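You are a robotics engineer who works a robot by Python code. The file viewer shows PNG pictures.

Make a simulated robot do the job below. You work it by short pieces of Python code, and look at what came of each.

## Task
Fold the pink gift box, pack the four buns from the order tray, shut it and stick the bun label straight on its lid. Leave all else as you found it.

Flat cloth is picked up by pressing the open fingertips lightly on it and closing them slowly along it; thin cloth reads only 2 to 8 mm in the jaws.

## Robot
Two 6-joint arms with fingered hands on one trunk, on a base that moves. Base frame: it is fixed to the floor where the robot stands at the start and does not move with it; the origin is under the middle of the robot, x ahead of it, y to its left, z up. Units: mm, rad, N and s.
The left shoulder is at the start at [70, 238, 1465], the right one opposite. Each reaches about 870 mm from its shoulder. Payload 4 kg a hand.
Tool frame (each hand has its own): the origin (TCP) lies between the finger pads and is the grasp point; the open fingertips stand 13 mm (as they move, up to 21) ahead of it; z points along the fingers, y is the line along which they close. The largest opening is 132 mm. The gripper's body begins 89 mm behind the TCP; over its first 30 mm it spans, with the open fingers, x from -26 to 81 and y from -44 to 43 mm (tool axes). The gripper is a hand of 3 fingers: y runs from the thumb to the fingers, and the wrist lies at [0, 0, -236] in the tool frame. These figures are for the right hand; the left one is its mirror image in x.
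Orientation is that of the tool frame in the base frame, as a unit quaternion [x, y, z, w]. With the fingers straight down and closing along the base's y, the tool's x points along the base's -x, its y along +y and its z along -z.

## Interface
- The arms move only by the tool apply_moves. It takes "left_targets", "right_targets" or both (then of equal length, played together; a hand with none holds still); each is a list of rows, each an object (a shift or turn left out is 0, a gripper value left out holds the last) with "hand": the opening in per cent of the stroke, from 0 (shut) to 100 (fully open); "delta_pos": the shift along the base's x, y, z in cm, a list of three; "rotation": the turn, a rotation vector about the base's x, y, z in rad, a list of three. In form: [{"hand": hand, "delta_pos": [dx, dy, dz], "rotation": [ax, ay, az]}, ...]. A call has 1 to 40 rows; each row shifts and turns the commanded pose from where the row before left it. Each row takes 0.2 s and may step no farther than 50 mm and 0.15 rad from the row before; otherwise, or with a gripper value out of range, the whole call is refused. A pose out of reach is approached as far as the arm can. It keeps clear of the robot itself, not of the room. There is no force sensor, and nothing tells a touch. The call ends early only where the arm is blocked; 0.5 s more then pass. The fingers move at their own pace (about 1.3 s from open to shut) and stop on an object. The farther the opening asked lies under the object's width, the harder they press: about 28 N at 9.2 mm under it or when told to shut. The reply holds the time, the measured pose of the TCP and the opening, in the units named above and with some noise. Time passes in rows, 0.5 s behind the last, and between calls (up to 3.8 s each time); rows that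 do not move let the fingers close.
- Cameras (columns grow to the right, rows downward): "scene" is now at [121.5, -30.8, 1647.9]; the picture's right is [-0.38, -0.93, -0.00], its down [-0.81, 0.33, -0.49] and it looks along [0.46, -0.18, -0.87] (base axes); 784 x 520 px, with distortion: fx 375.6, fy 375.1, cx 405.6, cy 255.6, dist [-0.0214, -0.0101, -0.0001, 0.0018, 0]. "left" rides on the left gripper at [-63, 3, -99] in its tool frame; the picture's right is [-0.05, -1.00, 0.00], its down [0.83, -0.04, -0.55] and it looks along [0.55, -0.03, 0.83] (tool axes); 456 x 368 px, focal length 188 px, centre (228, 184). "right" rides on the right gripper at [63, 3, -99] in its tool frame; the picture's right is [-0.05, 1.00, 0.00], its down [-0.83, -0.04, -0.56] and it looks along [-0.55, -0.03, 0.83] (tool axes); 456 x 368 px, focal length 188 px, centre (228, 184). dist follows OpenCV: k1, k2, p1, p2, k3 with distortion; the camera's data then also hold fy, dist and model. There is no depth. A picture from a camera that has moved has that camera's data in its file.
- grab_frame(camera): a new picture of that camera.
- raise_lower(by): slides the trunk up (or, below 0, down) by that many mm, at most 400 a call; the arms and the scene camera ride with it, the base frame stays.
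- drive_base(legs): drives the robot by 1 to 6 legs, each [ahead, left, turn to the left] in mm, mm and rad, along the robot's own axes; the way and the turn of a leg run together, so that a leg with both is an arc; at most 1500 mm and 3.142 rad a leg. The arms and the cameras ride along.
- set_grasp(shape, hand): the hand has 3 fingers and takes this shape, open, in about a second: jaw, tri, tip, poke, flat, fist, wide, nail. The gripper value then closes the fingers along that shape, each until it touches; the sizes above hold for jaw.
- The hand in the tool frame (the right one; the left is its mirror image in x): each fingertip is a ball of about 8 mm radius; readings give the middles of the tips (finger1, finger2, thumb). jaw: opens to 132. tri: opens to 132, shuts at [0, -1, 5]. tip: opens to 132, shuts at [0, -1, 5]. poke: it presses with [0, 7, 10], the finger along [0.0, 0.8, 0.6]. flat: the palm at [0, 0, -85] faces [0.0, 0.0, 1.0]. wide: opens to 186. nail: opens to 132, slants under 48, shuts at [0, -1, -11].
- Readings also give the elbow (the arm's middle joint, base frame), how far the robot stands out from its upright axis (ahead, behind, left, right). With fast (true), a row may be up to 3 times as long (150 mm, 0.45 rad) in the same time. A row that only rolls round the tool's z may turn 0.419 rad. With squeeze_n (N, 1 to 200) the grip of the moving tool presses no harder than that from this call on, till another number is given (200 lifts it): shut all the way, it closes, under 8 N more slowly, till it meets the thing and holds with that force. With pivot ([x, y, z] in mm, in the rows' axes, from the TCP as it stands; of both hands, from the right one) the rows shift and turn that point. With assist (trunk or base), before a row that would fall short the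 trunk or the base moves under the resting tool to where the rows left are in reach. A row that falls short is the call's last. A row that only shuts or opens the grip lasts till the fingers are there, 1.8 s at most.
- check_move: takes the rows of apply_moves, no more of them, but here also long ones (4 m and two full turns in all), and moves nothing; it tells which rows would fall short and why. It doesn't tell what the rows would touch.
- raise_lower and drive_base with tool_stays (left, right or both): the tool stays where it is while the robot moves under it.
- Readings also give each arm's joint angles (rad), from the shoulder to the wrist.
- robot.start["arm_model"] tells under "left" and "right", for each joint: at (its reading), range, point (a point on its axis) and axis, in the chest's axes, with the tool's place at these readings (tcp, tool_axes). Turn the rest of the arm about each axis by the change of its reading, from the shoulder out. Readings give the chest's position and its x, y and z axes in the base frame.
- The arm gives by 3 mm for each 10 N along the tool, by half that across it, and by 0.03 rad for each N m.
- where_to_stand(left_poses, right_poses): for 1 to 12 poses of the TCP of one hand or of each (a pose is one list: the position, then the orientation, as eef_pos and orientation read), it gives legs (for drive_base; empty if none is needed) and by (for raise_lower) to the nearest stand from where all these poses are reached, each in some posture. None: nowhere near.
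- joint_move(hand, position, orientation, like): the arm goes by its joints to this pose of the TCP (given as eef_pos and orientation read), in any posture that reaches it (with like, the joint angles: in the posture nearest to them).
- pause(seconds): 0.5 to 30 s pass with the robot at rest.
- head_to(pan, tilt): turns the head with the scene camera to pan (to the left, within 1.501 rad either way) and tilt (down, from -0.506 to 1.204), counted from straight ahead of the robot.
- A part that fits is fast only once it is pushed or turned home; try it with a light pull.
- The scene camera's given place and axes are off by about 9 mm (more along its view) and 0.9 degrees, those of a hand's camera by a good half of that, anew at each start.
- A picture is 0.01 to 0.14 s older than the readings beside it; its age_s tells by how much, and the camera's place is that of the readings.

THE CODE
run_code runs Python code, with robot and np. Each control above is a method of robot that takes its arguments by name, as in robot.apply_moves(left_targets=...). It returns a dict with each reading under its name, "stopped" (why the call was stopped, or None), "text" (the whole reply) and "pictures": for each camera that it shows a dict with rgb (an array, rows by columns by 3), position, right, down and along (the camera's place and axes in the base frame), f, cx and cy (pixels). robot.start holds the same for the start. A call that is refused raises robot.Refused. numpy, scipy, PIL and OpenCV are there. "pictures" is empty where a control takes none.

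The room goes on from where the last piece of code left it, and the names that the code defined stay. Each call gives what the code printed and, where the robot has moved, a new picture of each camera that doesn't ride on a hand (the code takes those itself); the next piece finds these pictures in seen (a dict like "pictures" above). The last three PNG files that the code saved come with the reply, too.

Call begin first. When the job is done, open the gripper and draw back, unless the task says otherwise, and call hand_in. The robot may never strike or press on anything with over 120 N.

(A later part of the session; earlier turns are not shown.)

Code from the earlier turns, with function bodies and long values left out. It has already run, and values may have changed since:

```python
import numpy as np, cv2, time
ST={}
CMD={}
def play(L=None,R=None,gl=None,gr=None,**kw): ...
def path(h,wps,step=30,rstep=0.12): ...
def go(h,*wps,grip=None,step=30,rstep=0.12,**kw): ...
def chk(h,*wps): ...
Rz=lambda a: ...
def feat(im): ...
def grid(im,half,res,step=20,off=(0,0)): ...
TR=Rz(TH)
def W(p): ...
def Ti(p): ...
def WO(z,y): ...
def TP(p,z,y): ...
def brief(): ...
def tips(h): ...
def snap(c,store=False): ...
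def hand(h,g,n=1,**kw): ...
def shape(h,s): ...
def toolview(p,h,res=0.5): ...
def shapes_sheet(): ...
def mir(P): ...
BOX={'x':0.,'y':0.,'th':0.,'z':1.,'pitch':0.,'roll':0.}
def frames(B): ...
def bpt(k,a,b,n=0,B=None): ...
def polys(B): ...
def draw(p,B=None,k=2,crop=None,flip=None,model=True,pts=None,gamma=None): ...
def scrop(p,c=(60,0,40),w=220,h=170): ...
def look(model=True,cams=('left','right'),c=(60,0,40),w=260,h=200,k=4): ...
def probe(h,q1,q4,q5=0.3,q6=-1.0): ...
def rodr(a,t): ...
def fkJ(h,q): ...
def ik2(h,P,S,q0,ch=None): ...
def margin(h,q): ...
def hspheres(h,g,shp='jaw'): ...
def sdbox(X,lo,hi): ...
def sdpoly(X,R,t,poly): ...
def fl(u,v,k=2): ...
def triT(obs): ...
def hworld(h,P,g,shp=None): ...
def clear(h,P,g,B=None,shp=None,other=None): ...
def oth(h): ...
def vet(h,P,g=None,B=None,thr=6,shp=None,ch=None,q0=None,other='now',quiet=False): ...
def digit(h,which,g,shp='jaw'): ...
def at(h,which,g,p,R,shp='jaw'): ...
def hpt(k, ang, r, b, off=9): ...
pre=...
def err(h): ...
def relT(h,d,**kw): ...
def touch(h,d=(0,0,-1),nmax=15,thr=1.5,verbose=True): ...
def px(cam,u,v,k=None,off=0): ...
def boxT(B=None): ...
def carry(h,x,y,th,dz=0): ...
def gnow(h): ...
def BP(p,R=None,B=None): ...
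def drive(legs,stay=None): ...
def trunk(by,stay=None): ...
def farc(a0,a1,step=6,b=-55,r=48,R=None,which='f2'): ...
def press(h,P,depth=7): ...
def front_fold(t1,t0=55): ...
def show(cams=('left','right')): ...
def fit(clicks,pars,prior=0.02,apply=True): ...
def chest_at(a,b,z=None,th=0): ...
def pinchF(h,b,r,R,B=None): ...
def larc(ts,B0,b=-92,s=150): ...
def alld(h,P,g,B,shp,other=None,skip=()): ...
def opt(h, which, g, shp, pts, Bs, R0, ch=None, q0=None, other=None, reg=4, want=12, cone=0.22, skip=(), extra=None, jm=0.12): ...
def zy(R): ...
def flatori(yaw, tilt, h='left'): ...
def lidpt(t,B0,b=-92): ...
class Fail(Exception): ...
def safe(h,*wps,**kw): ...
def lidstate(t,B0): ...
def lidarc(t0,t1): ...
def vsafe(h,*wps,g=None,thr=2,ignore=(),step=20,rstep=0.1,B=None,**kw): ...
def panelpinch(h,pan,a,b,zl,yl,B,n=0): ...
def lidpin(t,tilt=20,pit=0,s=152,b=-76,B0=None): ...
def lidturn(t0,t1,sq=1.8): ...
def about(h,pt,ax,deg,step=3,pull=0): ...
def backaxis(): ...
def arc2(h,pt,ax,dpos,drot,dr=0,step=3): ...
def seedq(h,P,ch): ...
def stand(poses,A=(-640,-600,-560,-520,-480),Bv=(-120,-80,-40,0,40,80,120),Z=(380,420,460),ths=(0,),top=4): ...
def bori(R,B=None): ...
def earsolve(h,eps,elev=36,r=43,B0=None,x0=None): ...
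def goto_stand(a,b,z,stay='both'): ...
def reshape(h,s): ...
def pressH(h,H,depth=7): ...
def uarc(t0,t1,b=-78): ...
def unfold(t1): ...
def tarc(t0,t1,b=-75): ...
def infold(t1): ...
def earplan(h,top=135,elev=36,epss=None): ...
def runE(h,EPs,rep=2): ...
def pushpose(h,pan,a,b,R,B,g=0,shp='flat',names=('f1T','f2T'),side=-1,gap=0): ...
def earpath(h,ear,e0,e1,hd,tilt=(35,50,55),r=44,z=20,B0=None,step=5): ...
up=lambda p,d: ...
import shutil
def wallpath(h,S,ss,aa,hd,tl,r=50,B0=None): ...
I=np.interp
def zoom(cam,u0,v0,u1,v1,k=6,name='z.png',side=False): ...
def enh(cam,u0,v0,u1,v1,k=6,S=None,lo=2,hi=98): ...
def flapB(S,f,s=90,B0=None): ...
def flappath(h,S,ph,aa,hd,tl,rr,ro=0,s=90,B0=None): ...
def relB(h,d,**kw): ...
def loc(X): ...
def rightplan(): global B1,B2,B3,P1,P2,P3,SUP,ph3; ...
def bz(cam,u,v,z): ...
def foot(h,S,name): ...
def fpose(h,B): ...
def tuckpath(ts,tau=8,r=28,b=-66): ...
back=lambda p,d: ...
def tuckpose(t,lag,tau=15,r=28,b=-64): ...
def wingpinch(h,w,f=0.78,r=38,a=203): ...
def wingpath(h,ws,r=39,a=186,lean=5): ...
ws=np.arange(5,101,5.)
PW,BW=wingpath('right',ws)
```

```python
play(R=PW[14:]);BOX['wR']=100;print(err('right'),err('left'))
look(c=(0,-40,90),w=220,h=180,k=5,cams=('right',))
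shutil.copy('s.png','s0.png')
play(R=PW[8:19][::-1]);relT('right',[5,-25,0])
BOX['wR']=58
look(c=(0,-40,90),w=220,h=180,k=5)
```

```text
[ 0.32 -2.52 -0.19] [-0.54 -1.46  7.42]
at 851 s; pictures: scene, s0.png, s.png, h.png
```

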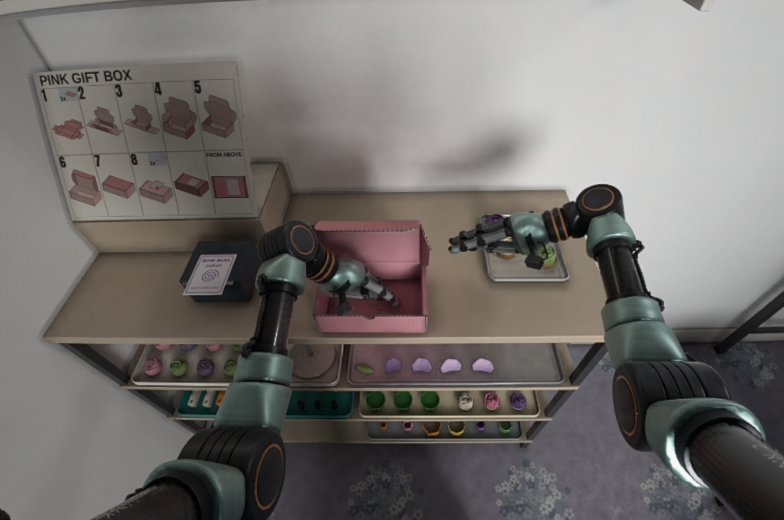

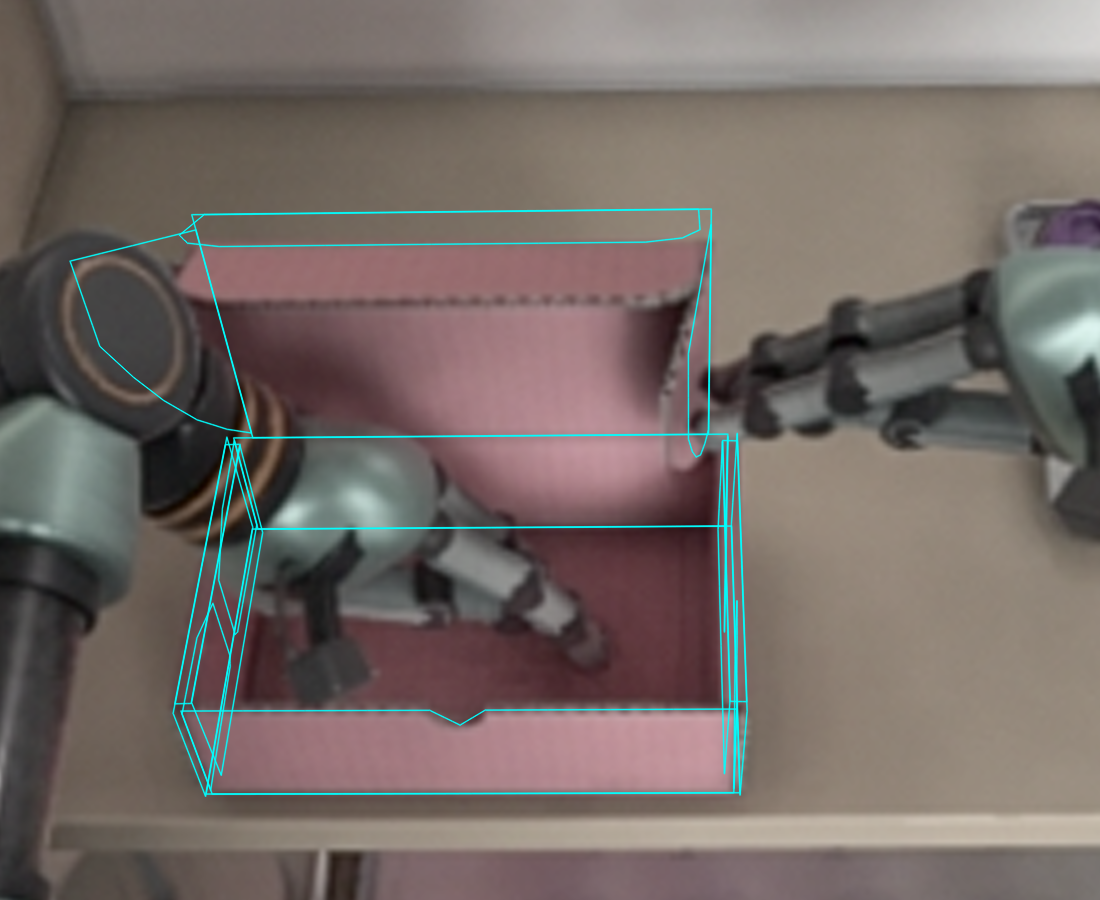

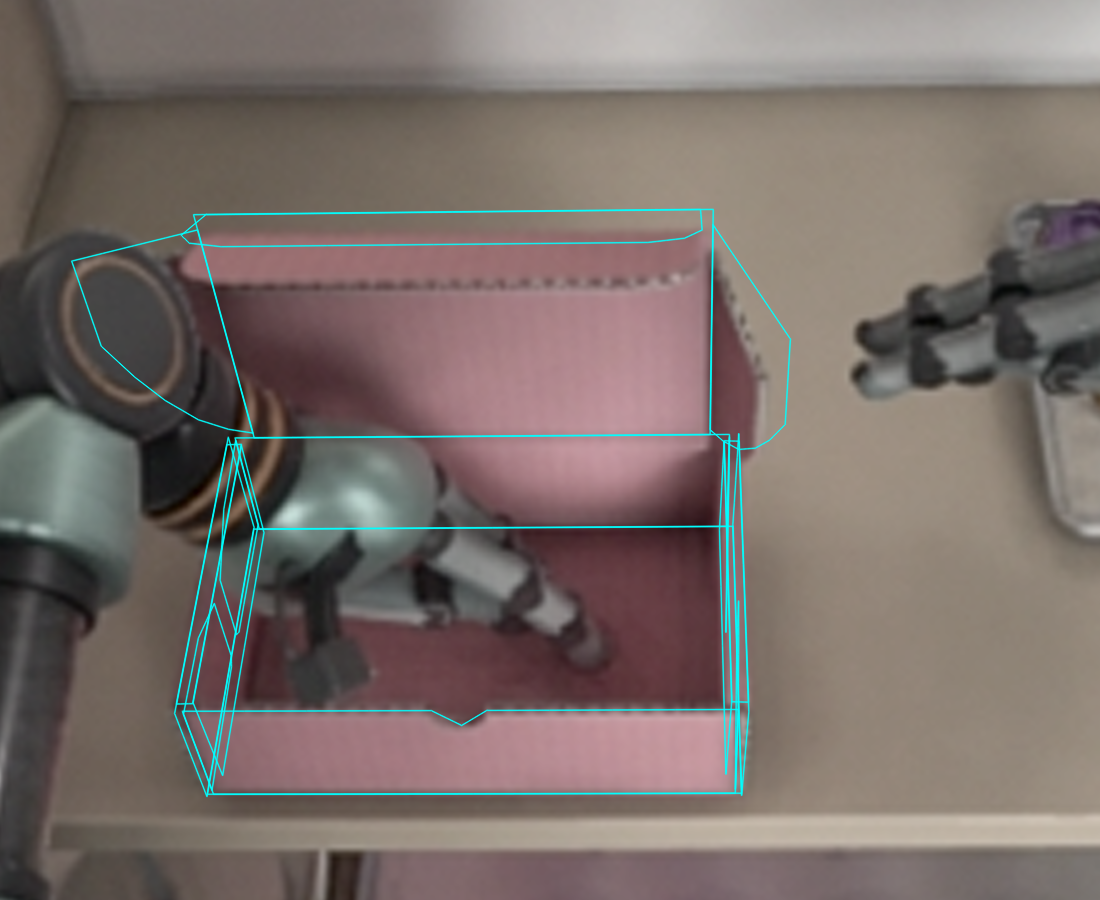

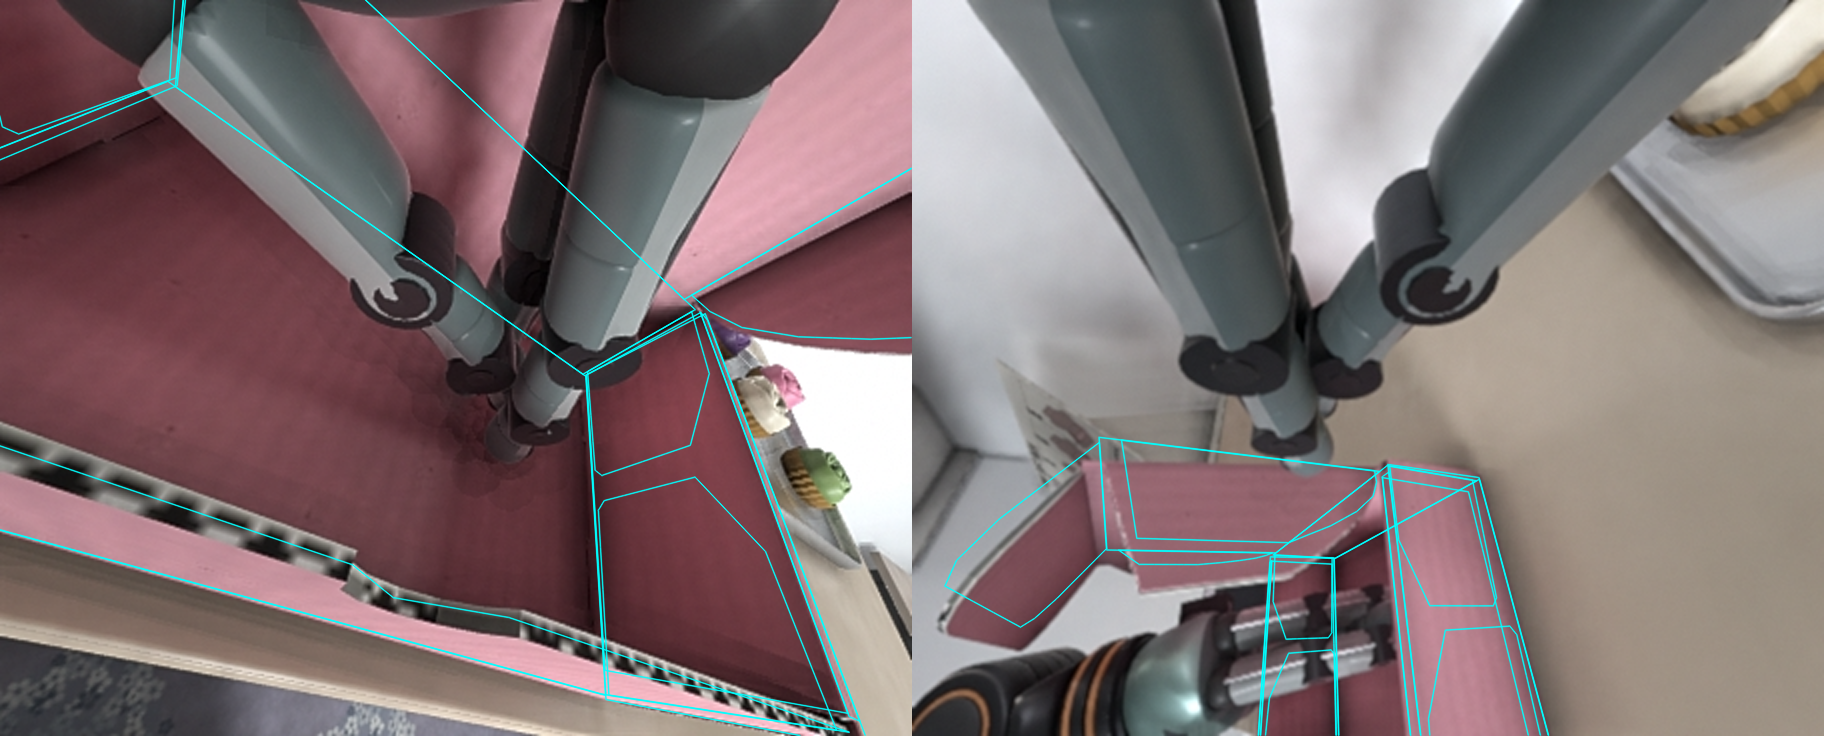

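```python
fit([('scene','wR',224,-142,765,375),('scene','lid',246.5,-92.5,713,231),('scene','tuck',301,70,232,288),('scene','tuck',301,-70,650,284),('right','lid',246.5,-92.5,1085,461),('right','wR',224,-142,1137,589),('right','wR',178,-142,1290,575),('right','lid',246.5,92.5,1103,565)],['lid','wR','tuck','B'])
def lidpush(h,ls,d=88,b=45,hd=45,tl=(72,55),B0=None):
    k=1 if h=='left' else -1;P=[];Bs=[];B0=B0 or BOX
    for l in ls:
        B=dict(B0,lid=l);P.append(pushpose(h,'lid',122.5+d,k*b,bori(flatori(-k*hd,I(l,[-45,5],tl[::-1]))),B,side=1));Bs.append(dict(B0,lid=min(l,B0['lid'])))
    return P,Bs
ls=np.arange(16,-47,-4.)
for d,b,hd,tl in ((88,45,45,(72,55)),(80,35,50,(75,60)),(75,30,55,(78,60)),(80,50,40,(78,62))):
    PLp,BLp=lidpush('right',ls,d,b,hd,tl);print(d,b,hd,end=' ');vet('right',PLp,0,B=BLp,thr=15)
```

```text
{'lid': 5.7, 'wR': 68.5, 'tuck': 60.8, 'B': 88.6} res [0.8 0.4 2.8 0.5 2.6 0.4 0.3 0.5]
88 45 45 right n 16 ikerr 0.2 margin [ 1.15 -0.17  0.7   2.18  0.84  1.95] dq 0.04 qend [ 0.39 -0.29  1.5   0.38 -1.17 -0.78] {'wR': (7.8, 'thP', 15), 'lid': (-0.0, 'f2T', 14)}
80 35 50 right n 16 ikerr 0.2 margin [ 1.2  -0.11  0.81  2.01  0.89  1.84] dq 0.03 qend [ 0.38 -0.25  1.45  0.56 -1.12 -0.92] {'lid': (-0.0, 'f2T', 15), 'wR': (5.3, 'f2P', 3)}
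75 30 55 right n 16 ikerr 0.2 margin [ 1.25 -0.06  0.91  1.84  0.85  1.72] dq 0.04 qend [ 0.42 -0.22  1.39  0.64 -1.16 -0.99] {'lid': (-0.0, 'f2T', 13), 'wR': (0.0, 'f2P', 3)}
80 50 40 right n 16 ikerr 0.2 margin [ 1.09 -0.17  0.75  2.05  1.02  1.81] dq 0.04 qend [ 0.28 -0.3   1.55  0.43 -0.99 -0.81] {'lid': (-0.0, 'f2T', 14), 'wR': (4.0, 'f2P', 3)}
at 851 s; pictures: none, as the robot has not moved
```

```python
for a_,hd in ((-8,75),(0,70),(-5,68)):
    HR=at('right','ff',0,BP([a_,30,9]),bori(flatori(hd,34)),'flat')
    print(a_,hd,{k:(round(v[0]),v[1]) for k,v in clear('right',HR,0,shp='flat').items() if v[0]<25})
HR=at('right','ff',0,BP([-2,30,9]),bori(flatori(73,34)),'flat')
PLp,BLp=lidpush('left',ls,85,70,66,(72,58))
Bl=dict(BOX,lid=-24);_b=dict(BOX);BOX.update(Bl)
PWp=[wingpinch('left',w) for w in (0,30,64)];PWf,_=wingpath('left',[10,50,100]);BOX.update(_b)
print(stand([('right',HR),('left',PLp[0]),('left',PLp[-1])]+[('left',p) for p in PWp+PWf],A=(-620,-590,-560,-530),Bv=(20,40,60,80,100),Z=(420,460,500)))
```

```text
-8 75 {'table': (1, 'f1T'), 'base': (-1, 'f1T'), 'F': (13, 'palm'), 'eFR': (17, 'palm'), 'sR': (15, 'palm'), 'pR': (10, 'palm'), 'iR': (10, 'palm')}
0 70 {'table': (1, 'f1T'), 'base': (-1, 'f1T'), 'F': (12, 'palm'), 'eFR': (18, 'palm'), 'sR': (17, 'palm'), 'pR': (12, 'palm'), 'iR': (12, 'palm')}
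-5 68 {'table': (1, 'f1T'), 'base': (-1, 'f1T'), 'F': (7, 'palm'), 'eFR': (19, 'palm'), 'sR': (18, 'palm'), 'pR': (13, 'palm'), 'iR': (13, 'palm')}
[(-0.01, -530, 60, 460, 0), (-0.02, -560, 60, 420, 0), (-0.06, -530, 60, 420, 0), (-0.1, -530, 40, 460, 0)]
at 851 s; pictures: none, as the robot has not moved
```

```python
look()
```

```text
at 851 s; pictures: s.png, h.png
```

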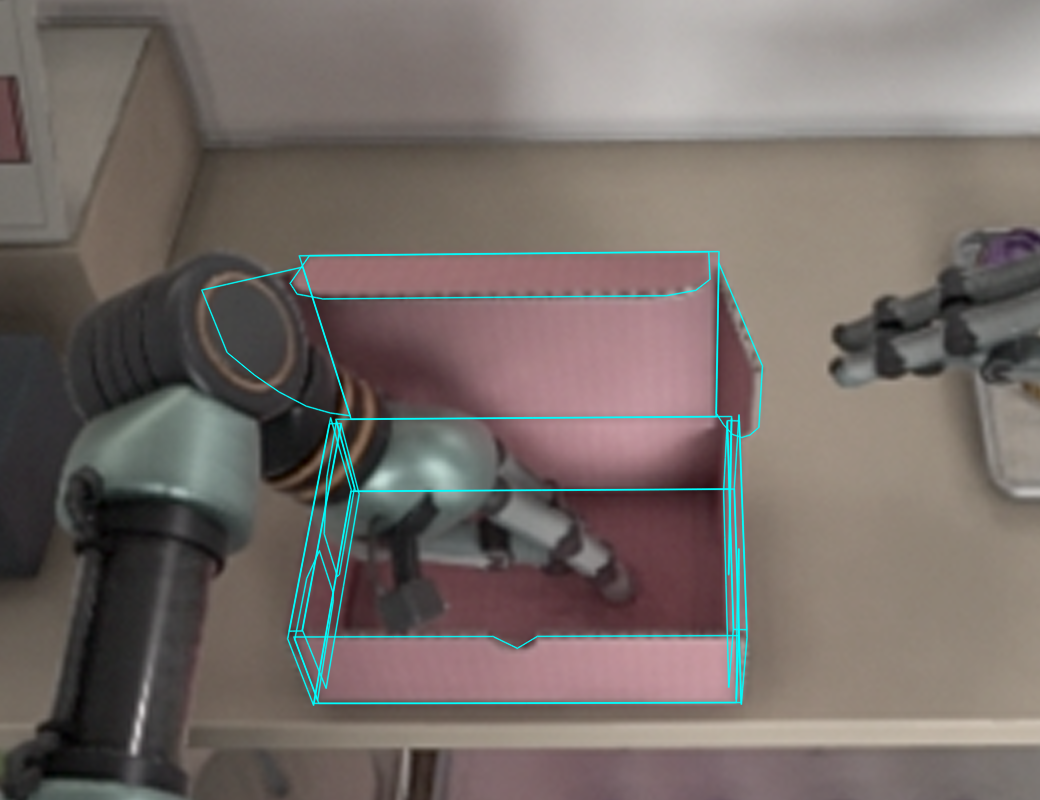

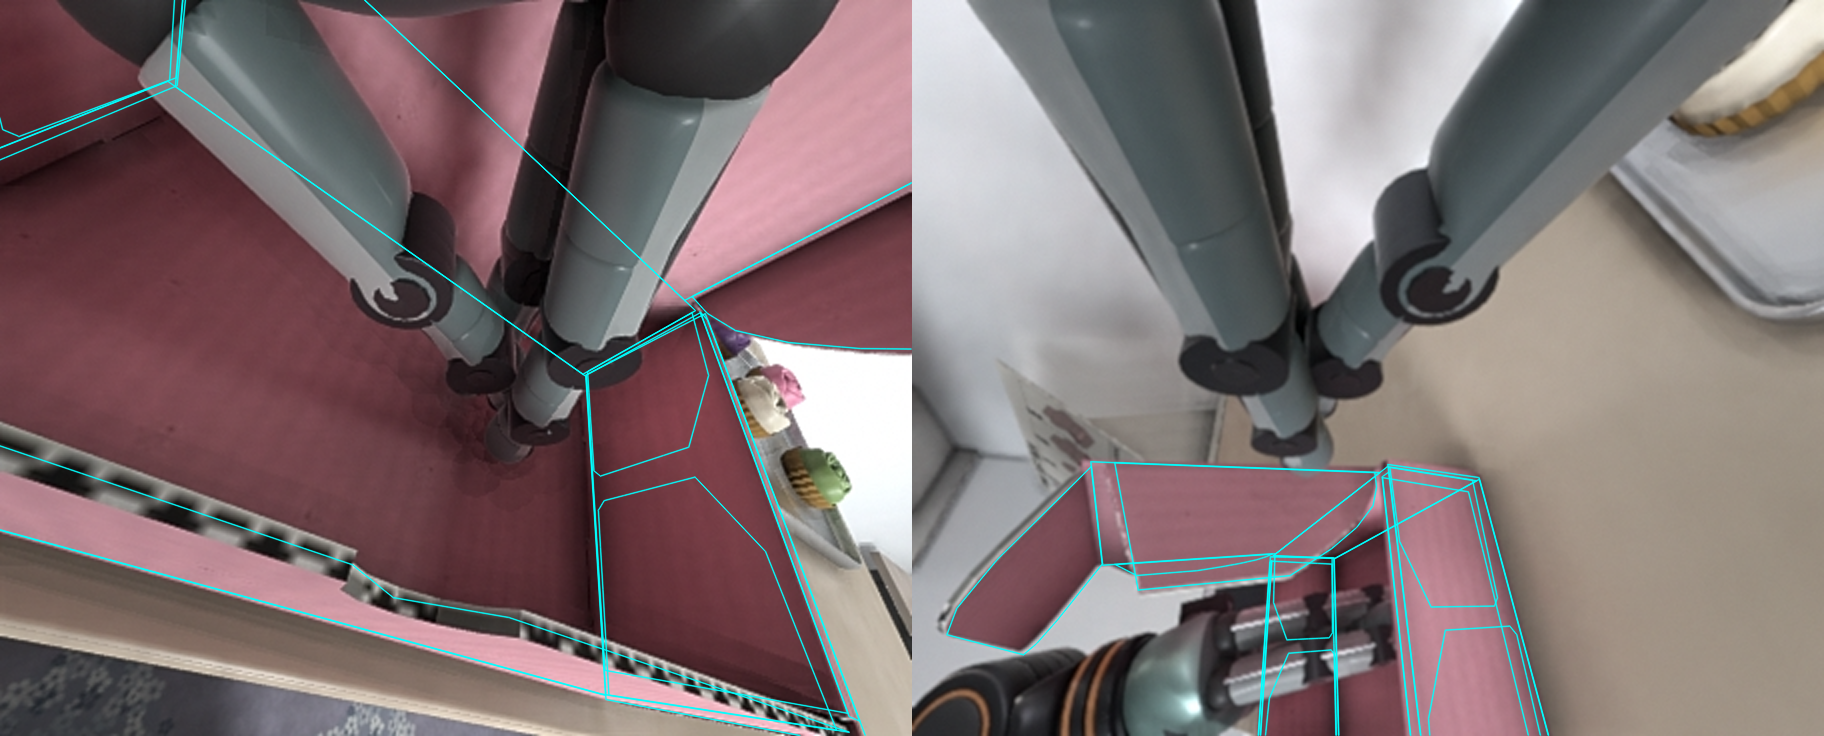

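```python
brief()
print(loc(tips('left')).round(1))
relT('left',[0,0,10],step=2); hand('left',None,2)
print(loc(tips('left')).round(1), err('left').round(1))
P=path('left',[up(CMD['left'],[0,0,25]),up(CMD['left'],[-30,40,100]),up(CMD['left'],[-110,150,130])],15,0.1)
vet('left',P,0,thr=25)
look(cams=('left',))
```

```text
l [-31.4 -22.2  13.9] z [ 0.11 -0.56 -0.82] y [ 0.13 -0.81  0.57] w 0.0 err [-0.6 -1.1  7.2] 0.02 j [ 0.4  -0.12  1.37  0.48 -1.62 -1.31]
r [  20.1 -189.5  106.7] z [ 0.06  0.88 -0.46] y [0.03 0.46 0.89] w 0.0 err [ 2.1  1.1 -1.2] 0.009 j [ 0.62  0.16  1.04  1.22 -1.62 -1.48]
[[ -7.  -45.6  14.7]
 [ 13.6 -27.8   7.7]
 [  2.8 -34.1  26.8]]
[[ -7.2 -45.2  16.5]
 [ 14.3 -27.8  10.4]
 [  2.9 -34.2  28.6]] [-0.8 -0.7 -0.8]
left n 19 ikerr 0.1 margin [1.38 0.08 0.5  1.72 0.04 1.72] dq 0.07 qend [ 0.22  0.48  2.01  1.15 -1.86 -0.91] {'table': (21.5, 'f1T', 0), 'base': (19.2, 'f1T', 0), 'tuck': (1.9, 'wrist', 1)}
at 854 s; pictures: scene, s.png, h.png
```

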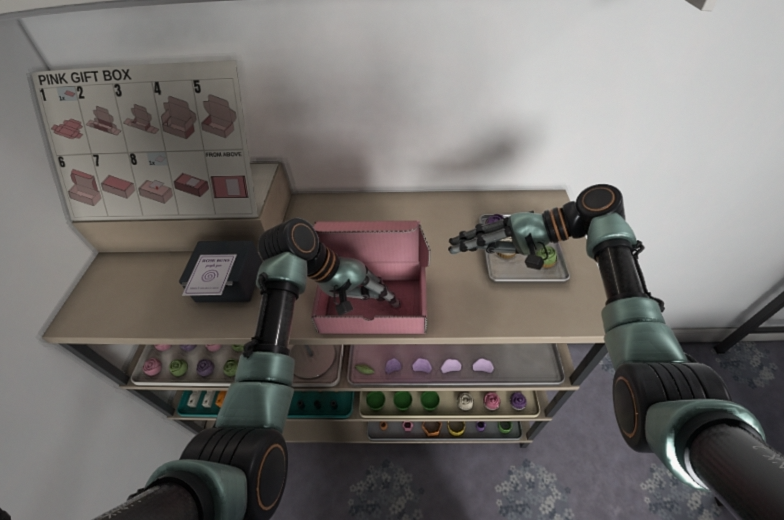

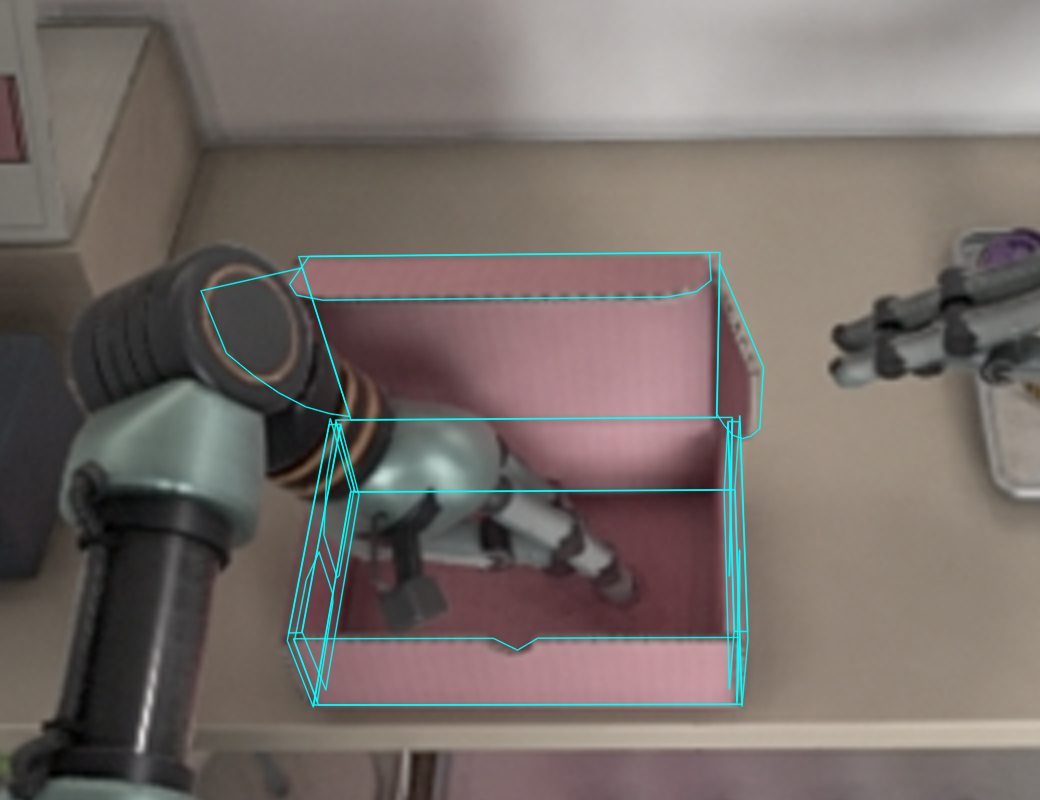

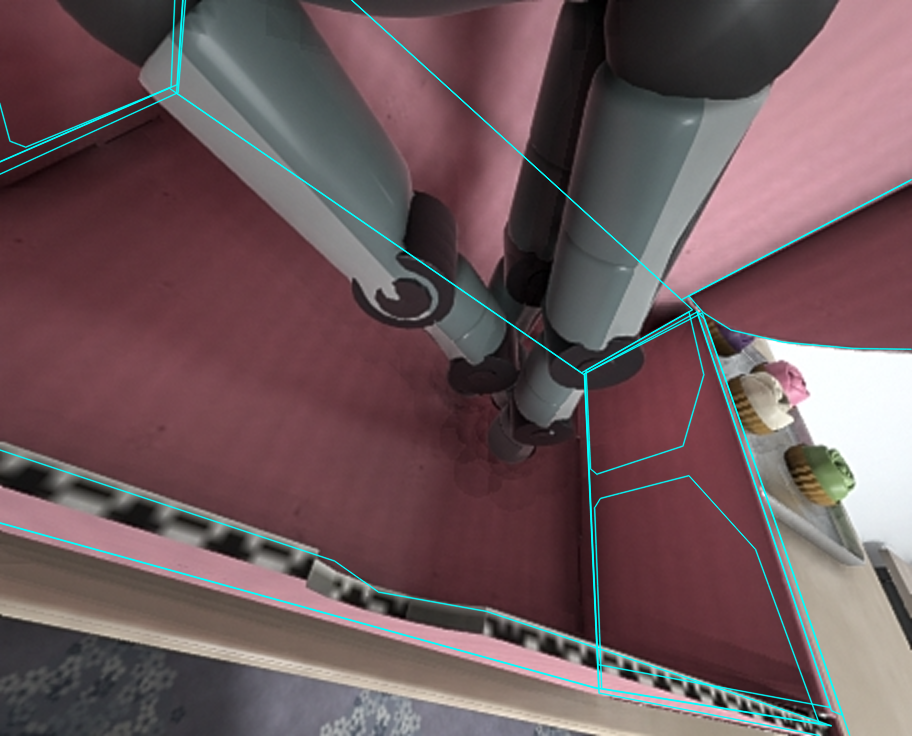

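```python
c0=CMD['left']
wps=[up(c0,[-15,3,6]),up(c0,[-28,15,35]),up(c0,[-45,45,100]),up(c0,[-110,150,130])]
P=path('left',wps,15,0.1)
m,e,w,q=vet('left',P,0,thr=25)
if all(v[0]>3 for v in w.values()): safe('left',*wps,step=20)
brief()
look(cams=('left',))
```

```text
left n 19 ikerr 0.1 margin [1.38 0.07 0.5  1.72 0.03 1.71] dq 0.07 qend [ 0.22  0.48  2.01  1.15 -1.86 -0.91] {'table': (12.0, 'f1T', 0), 'base': (9.6, 'f1T', 0), 'tuck': (10.9, 'wj', 0), 'pL': (24.3, 'palm', 0), 'iL': (24.3, 'palm', 0), 'F': (16.3, 'f1T', 5)}
l [-143.7  129.2  146.8] z [ 0.1  -0.55 -0.83] y [ 0.14 -0.82  0.56] w 0.0 err [-2.9  0.4  0.1] 0.002 j [ 0.21  0.51  2.03  1.17 -1.85 -0.9 ]
r [  20.5 -188.3  106.2] z [ 0.06  0.88 -0.46] y [0.04 0.46 0.89] w 0.0 err [ 2.5  2.3 -1.7] 0.009 j [ 0.62  0.16  1.05  1.22 -1.62 -1.48]
at 857 s; pictures: scene, s.png, h.png
```

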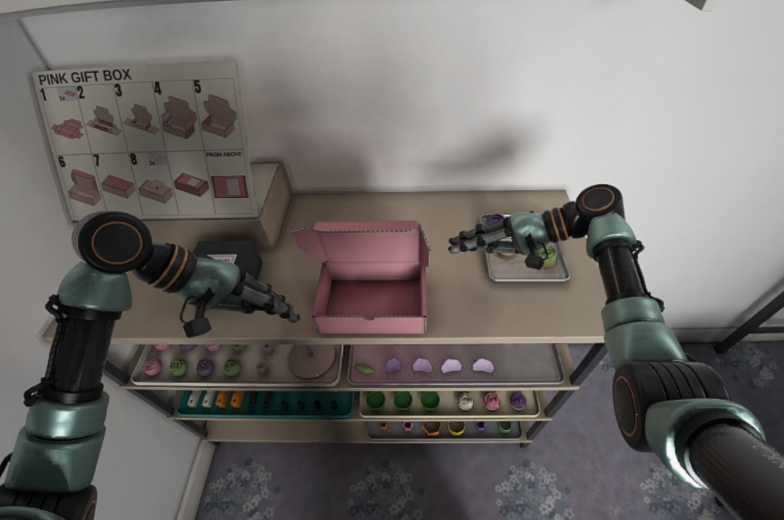

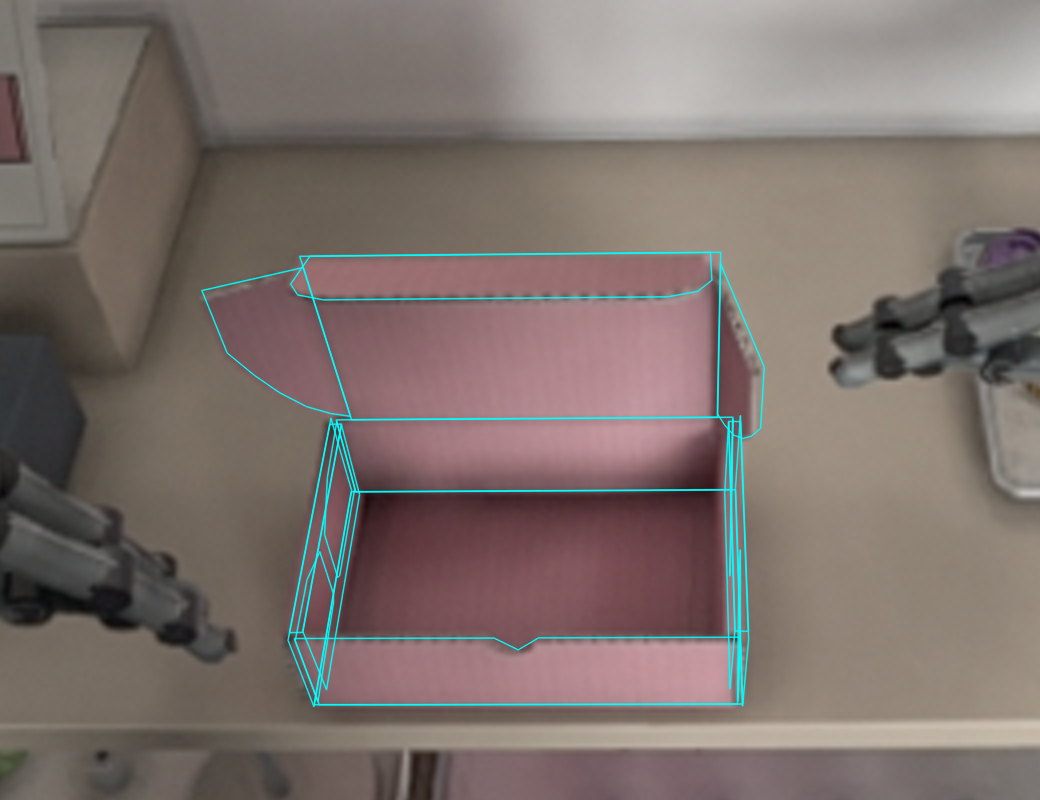

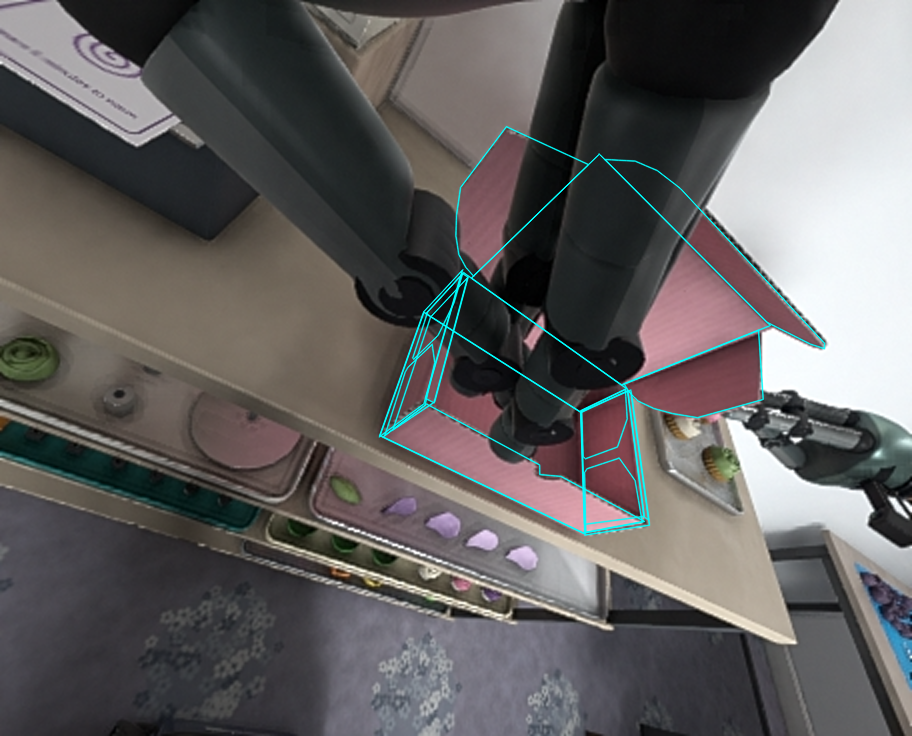

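```python
HR=at('right','ff',0,BP([-4,30,9]),bori(flatori(73,34)),'flat')
oR=hworld('right',HR,0,'flat')
ws=np.arange(4,65,6)
for st in [(-590,65,455),(-570,65,455),(-560,60,420),(-590,50,420),(-610,65,420)]:
    ch=chest_at(*st);print(st)
    vet('right',[HR],0,shp='flat',ch=ch,q0=seedq('right',HR,ch),other=None,thr=15)
    P=[wingpinch('left',w) for w in ws];Bs=[dict(BOX,wL=w) for w in ws]
    vet('left',P,5,B=Bs,shp='jaw',ch=ch,q0=seedq('left',P[0],ch),other=oR,thr=25)
    P,Bs=wingpath('left',np.arange(5,101,8))
    vet('left',P,0,B=Bs,shp='flat',ch=ch,q0=seedq('left',P[0],ch),other=oR,thr=25)
```

```text
(-590, 65, 455)
right n 1 ikerr 0.0 margin [1.47 0.06 1.03 2.4  0.41 1.81] dq 0 qend [ 0.31 -0.1   1.48  0.46 -1.59 -1.19] {'table': (1.0, 'f1T', 0), 'base': (-1.1, 'f1T', 0), 'F': (13.2, 'palm', 0), 'pR': (11.0, 'palm', 0), 'iR': (11.0, 'palm', 0)}
left n 11 ikerr 0.1 margin [1.11 0.02 0.46 1.34 0.44 2.72] dq 0.18 qend [-0.04 -0.17  1.77  1.09 -0.77  0.28] {'wL': (-2.7, 'thT', 10)}
left n 12 ikerr 0.2 margin [1.63 0.28 0.41 1.69 0.39 1.41] dq 0.08 qend [ 0.48  0.05  1.28  1.12 -1.58 -1.36] {'wL': (-0.0, 'f1T', 0), 'lid': (19.9, 'f2T', 11)}
(-570, 65, 455)
right n 1 ikerr 0.0 margin [1.4  0.05 0.94 2.41 0.39 1.82] dq 0 qend [ 0.25 -0.11  1.57  0.46 -1.62 -1.18] {'table': (1.0, 'f1T', 0), 'base': (-1.1, 'f1T', 0), 'F': (13.2, 'palm', 0), 'pR': (11.0, 'palm', 0), 'iR': (11.0, 'palm', 0)}
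left n 11 ikerr 0.0 margin [1.05 0.01 0.62 1.34 0.44 2.73] dq 0.15 qend [-0.1  -0.18  1.83  1.09 -0.78  0.27] {'wL': (-2.7, 'thT', 10)}
left n 12 ikerr 0.2 margin [1.57 0.26 0.59 1.68 0.38 1.48] dq 0.06 qend [ 0.41  0.05  1.38  1.12 -1.6  -1.33] {'wL': (-0.0, 'f1T', 0), 'lid': (19.9, 'f2T', 11)}
(-560, 60, 420)
right n 1 ikerr 0.0 margin [1.39 0.02 0.82 2.43 0.29 1.86] dq 0 qend [ 0.24 -0.14  1.69  0.43 -1.72 -1.14] {'table': (1.0, 'f1T', 0), 'base': (-1.1, 'f1T', 0), 'F': (13.2, 'palm', 0), 'pR': (11.0, 'palm', 0), 'iR': (11.0, 'palm', 0)}
left n 11 ikerr 0.0 margin [ 1.03 -0.    0.55  1.32  0.43  2.6 ] dq 0.13 qend [-0.12 -0.19  1.96  0.99 -0.85  0.4 ] {'wL': (-2.7, 'thT', 10)}
left n 12 ikerr 0.2 margin [1.56 0.27 0.75 1.64 0.32 1.6 ] dq 0.06 qend [ 0.4   0.07  1.51  1.14 -1.65 -1.22] {'wL': (-0.0, 'f1T', 0), 'lid': (19.9, 'f2T', 11)}
(-590, 50, 420)
right n 1 ikerr 0.0 margin [1.49 0.02 0.96 2.44 0.33 1.86] dq 0 qend [ 0.34 -0.15  1.56  0.42 -1.68 -1.14] {'table': (1.0, 'f1T', 0), 'base': (-1.1, 'f1T', 0), 'F': (13.2, 'palm', 0), 'pR': (11.0, 'palm', 0), 'iR': (11.0, 'palm', 0)}
left n 11 ikerr 0.0 margin [1.13 0.06 0.59 1.32 0.41 2.57] dq 0.16 qend [-0.02 -0.13  1.87  1.03 -0.82  0.43] {'wL': (-2.7, 'thT', 10)}
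left n 12 ikerr 0.2 margin [1.65 0.32 0.52 1.65 0.34 1.5 ] dq 0.07 qend [ 0.5   0.09  1.36  1.16 -1.64 -1.28] {'wL': (-0.0, 'f1T', 0), 'lid': (19.9, 'f2T', 11)}
(-610, 65, 420)
right n 1 ikerr 0.0 margin [1.55 0.07 1.04 2.39 0.35 1.85] dq 0 qend [ 0.4  -0.1   1.47  0.47 -1.66 -1.15] {'table': (1.0, 'f1T', 0), 'base': (-1.1, 'f1T', 0), 'F': (13.2, 'palm', 0), 'pR': (11.0, 'palm', 0), 'iR': (11.0, 'palm', 0)}
left n 11 ikerr 0.1 margin [1.19 0.01 0.43 1.35 0.43 2.59] dq 0.19 qend [ 0.04 -0.18  1.79  0.99 -0.81  0.41] {'wL': (-2.7, 'thT', 10)}
left n 12 ikerr 0.2 margin [1.72 0.31 0.34 1.69 0.37 1.43] dq 0.08 qend [ 0.57  0.05  1.25  1.12 -1.61 -1.31] {'wL': (-0.0, 'f1T', 0), 'lid': (19.9, 'f2T', 11)}
at 857 s; pictures: none, as the robot has not moved
```

```python
RE=up(HR,[-95,-150,130])
vsafe('right',up(CMD['right'],[0,-20,30]),RE,thr=15)
pre=back(wingpinch('left',4),55)
print(Ti(pre[0]).round())
goto_stand(-590,55,455)
brief()
wps=[up(CMD['left'],[0,40,30]),up(pre,[-30,10,25])]
vet('left',path('left',wps,20,0.1),0,thr=30)
wr=[up(HR,[-42,-45,100]),up(HR,[-25,-15,35]),up(HR,[-10,-3,10]),up(HR,[0,0,2])]
vet('right',path('right',wr,15,0.1),0,thr=25)
look()
```

```text
right n 11 ikerr 0.0 margin [ 1.33 -0.03  0.4   1.59 -0.04  1.55] dq 0.17 qend [ 0.18 -0.18  2.11  0.43 -2.05 -1.  ] {}
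Traceback (most recent call last):
  File "code186", line 2, in <module>
    vsafe('right',up(CMD['right'],[0,-20,30]),RE,thr=15)
    ~~~~~^^^^^^^^^^^^^^^^^^^^^^^^^^^^^^^^^^^^^^^^^^^^^^^
  File "code63", line 8, in vsafe
    return safe(h,*wps,grip=g,step=step,rstep=rstep,**kw)
  File "code58", line 6, in safe
    if not t.startswith('every'): raise Fail(h+' '+t[:400])
                                  ^^^^^^^^^^^^^^^^^^^^^^^^^
Fail: right right hand would fall short: row 2 (row 2: joint 5 at its end (1 is at the shoulder); short by 8.0 mm and 0.035 rad; the last pose is in reach with the trunk moved by 100.0 mm; with assist the robot looks for a place from which the rows are in reach)
right fingertips at the last pose, as now bent (base frame): [[368.0, -427.0, 989.0], [389.0, -438.0, 987.0], [375.0, -441.0, 1000.0]]
at 857 s; pictures: scene
```

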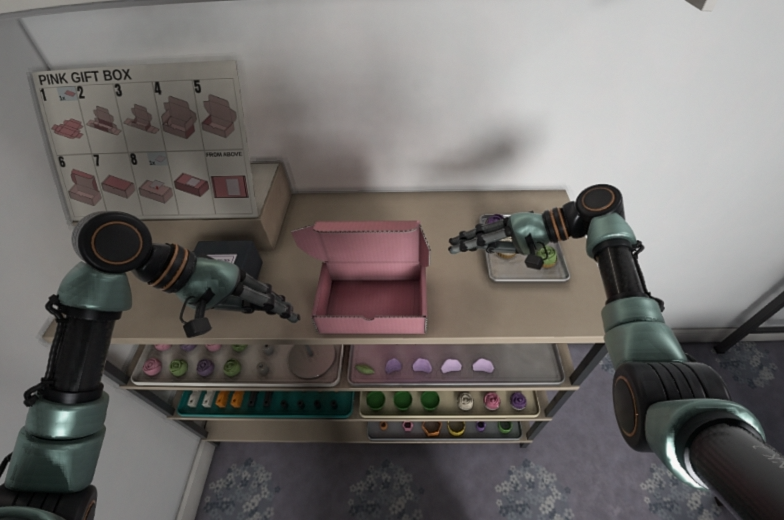

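```python
pre=back(wingpinch('left',4),55)
LW=(W([-70,190,170]),bori(flatori(-80,62)))
vsafe('left',LW,thr=15)
ch=chest_at(-590,55,455)
vet('left',[LW],0,ch=ch);vet('right',[CMD['right']],0,ch=ch)
goto_stand(-590,55,455)
brief()
RE=up(HR,[-95,-150,130])
vet('right',path('right',[up(CMD['right'],[0,-20,30]),RE],20,0.1),0,thr=25)
```

```text
left n 5 ikerr 0.1 margin [1.38 0.75 0.59 1.15 0.26 1.7 ] dq 0.13 qend [ 0.34  0.66  1.47  1.71 -1.61 -1.3 ] {}
left n 1 ikerr 0.0 margin [1.45 0.52 0.81 1.48 0.41 1.91] dq 0 qend [ 0.3   0.33  1.7   1.39 -1.59 -1.09] {}
right n 1 ikerr 0.2 margin [1.92 0.68 0.35 1.52 0.27 1.28] dq 0 qend [ 0.77  0.39  0.7   1.34 -1.74 -1.72] {}
chest [-590.   54.  455.] [-66.0, -210.0, -0.084]
l [-73.2 186.7 168.9] z [ 0.15 -0.87 -0.47] y [ 0.08 -0.46  0.88] w 0.0 err [0. 0. 0.] 0.0 j [ 0.29  0.33  1.72  1.39 -1.59 -1.09]
r [  20.1 -193.1  106.6] z [ 0.06  0.88 -0.46] y [0.04 0.46 0.89] w 0.0 err [0. 0. 0.] 0.0 j [ 0.76  0.39  0.73  1.35 -1.74 -1.71]
right n 11 ikerr 0.0 margin [1.3  0.69 0.34 1.45 0.22 1.29] dq 0.27 qend [ 0.15  0.54  2.06  1.13 -1.74 -0.8 ] {}
at 865 s; pictures: scene
```

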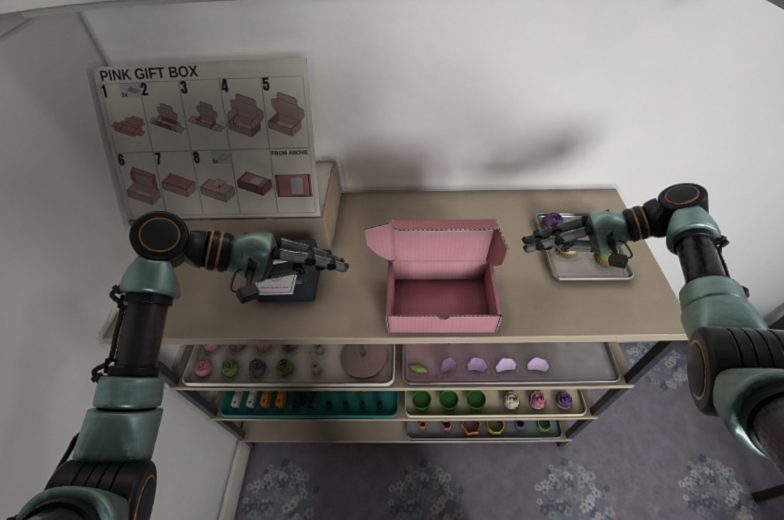

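```python
vsafe('right',up(CMD['right'],[0,-20,30]),RE,thr=15)
reshape('right','wide');reshape('right','flat')
reshape('left','jaw');hand('left',22,squeeze_n=200)
print(ST['right_fingertips'],ST['left_fingertips'])
look()
```

```text
right n 11 ikerr 0.0 margin [1.3  0.69 0.34 1.45 0.22 1.29] dq 0.27 qend [ 0.15  0.54  2.06  1.13 -1.74 -0.8 ] {}
[[12.5, 22.7, 15.9], [-12.8, 22.1, 16.3], [-0.2, 21.2, 1.7]] [[-12.0, 22.8, 5.1], [12.3, 22.7, 4.8], [0.3, -22.7, 3.8]]
at 874 s; pictures: scene, s.png, h.png
```

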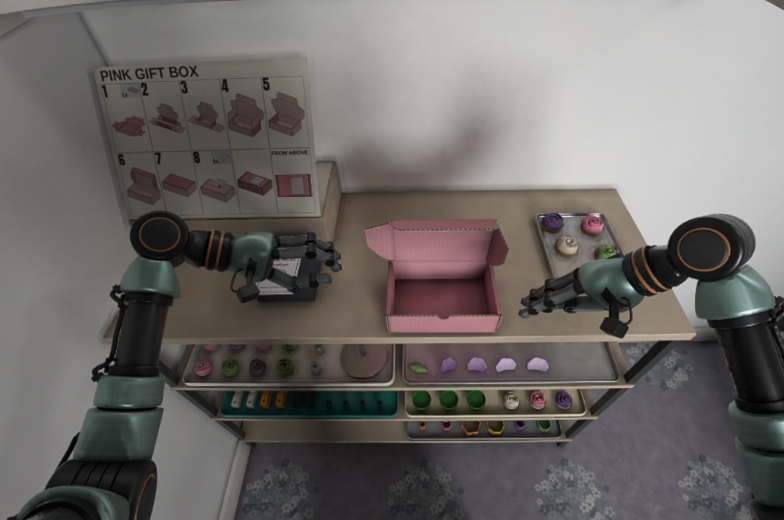

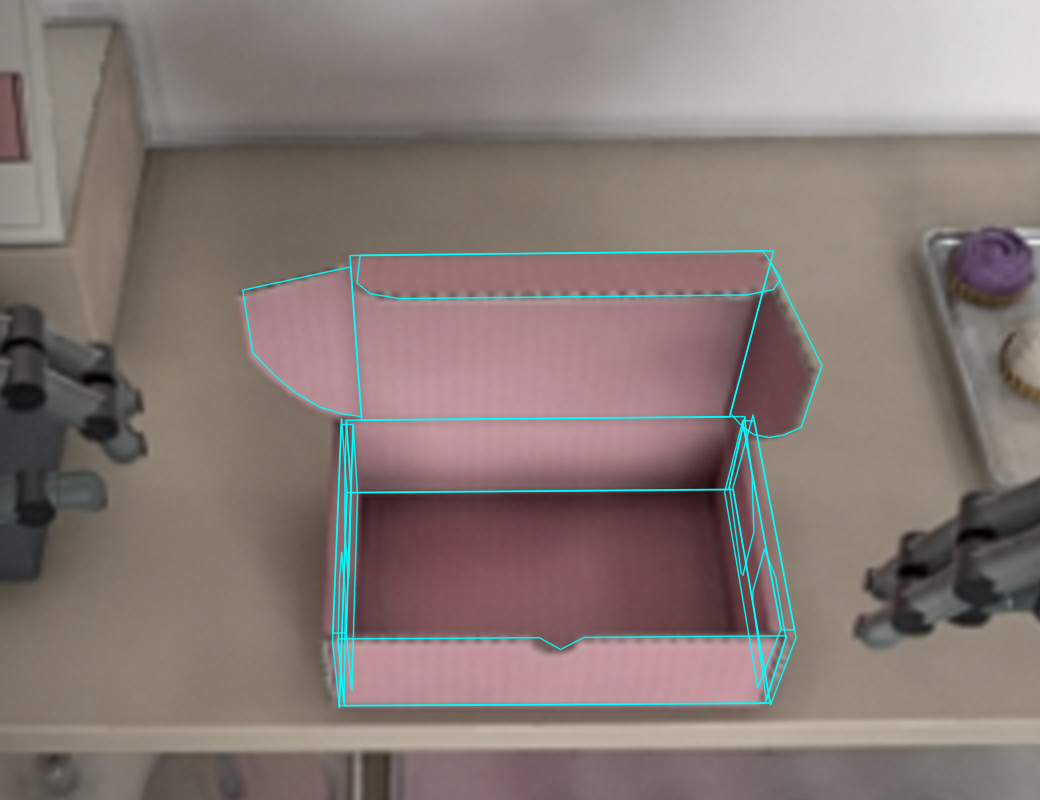

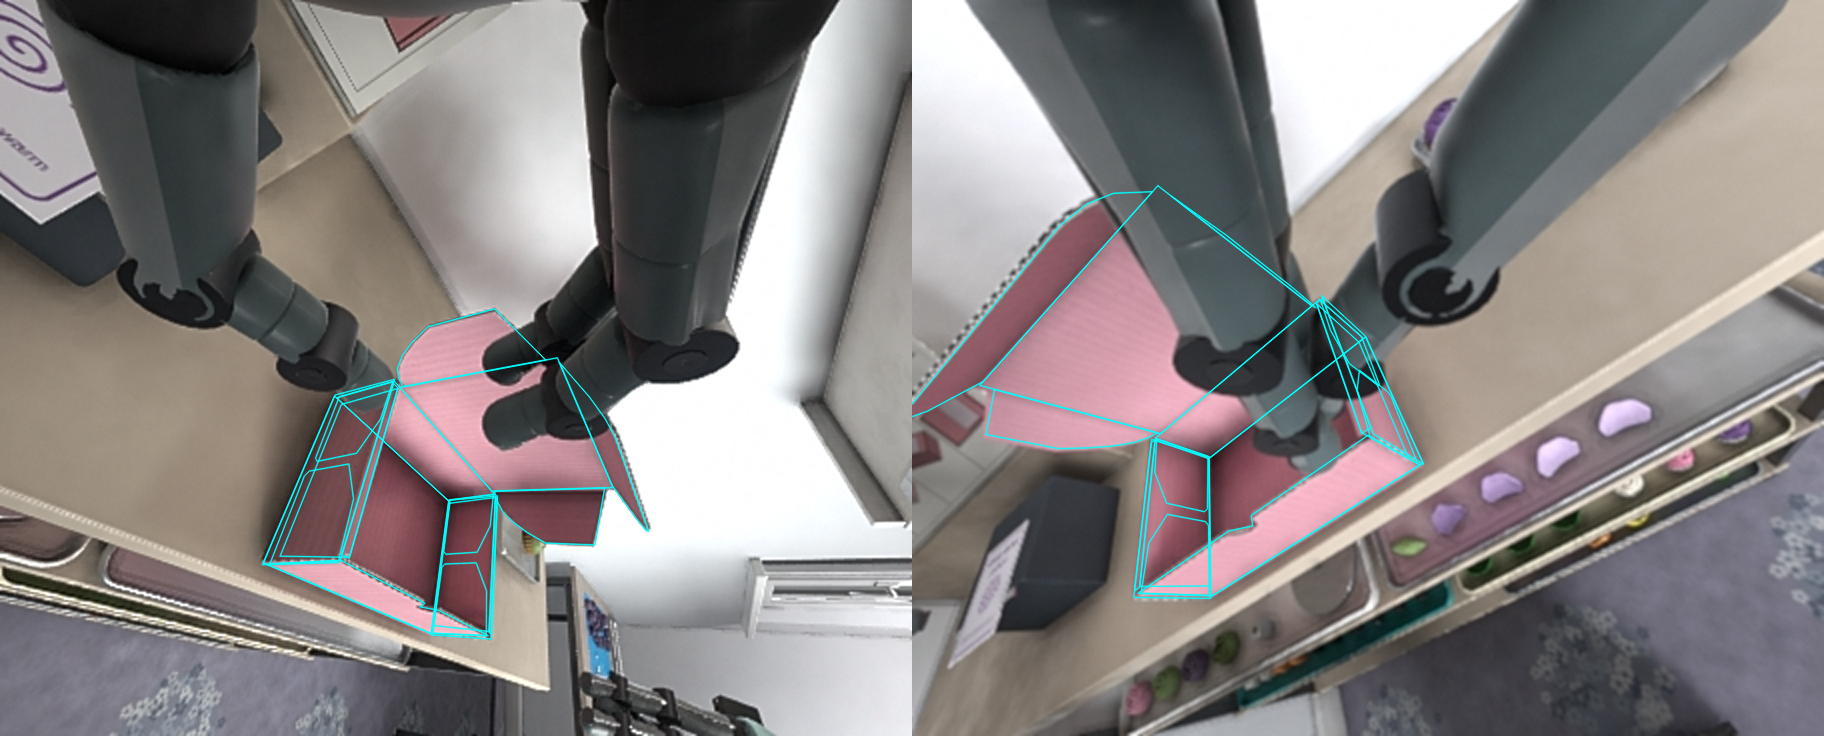

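```python
wr=[up(HR,[-42,-45,100]),up(HR,[-25,-15,35]),up(HR,[-10,-3,10]),up(HR,[0,0,4])]
vsafe('right',*wr,thr=2,ignore=('table','base'),step=15)
hand('right',None,2)
print(err('right').round(1),loc(tips('right')).round(1))
pressH('right',HR,depth=3.5)
print(loc(tips('right')).round(1))
pre=back(wingpinch('left',4),45)
vsafe('left',up(pre,[-20,10,10]),pre,thr=8)
hand('left',None,2)
brief();look()
```

```text
right n 18 ikerr 0.0 margin [1.32 0.04 0.47 1.8  0.11 1.82] dq 0.07 qend [ 0.32 -0.13  1.49  0.44 -1.6  -1.18] {'table': (5.0, 'f1T', 17), 'base': (2.9, 'f1T', 17)}
[-0.7 -0.3  1. ] [[-16.1  31.   12.7]
 [  7.1  24.3  12.5]
 [ -7.5  19.6  24.6]]
press [-0.2 -0.1  3.5] [ 8.   8.7 19.7]
[[-16.   31.9   8. ]
 [  6.6  25.6   8.7]
 [ -6.8  20.6  19.7]]
left n 17 ikerr 0.2 margin [1.48 0.49 0.42 1.25 0.33 1.98] dq 0.1 qend [ 0.71  0.19  0.77  1.57 -1.64 -0.16] {}
l [ 25.9 171.9 145.9] z [ 0.06 -0.99 -0.14] y [1.   0.05 0.07] w 29.2 err [ 2.2 -0.1 -0.3] 0.001 j [ 0.7   0.2   0.8   1.58 -1.64 -0.16]
r [-43.4  -5.4   8.6] z [ 0.17  0.54 -0.83] y [0.24 0.79 0.56] w 0.0 err [-0.1 -0.1  3.4] 0.007 j [ 0.3  -0.13  1.5   0.44 -1.59 -1.18]
at 886 s; pictures: scene, s.png, h.png
```

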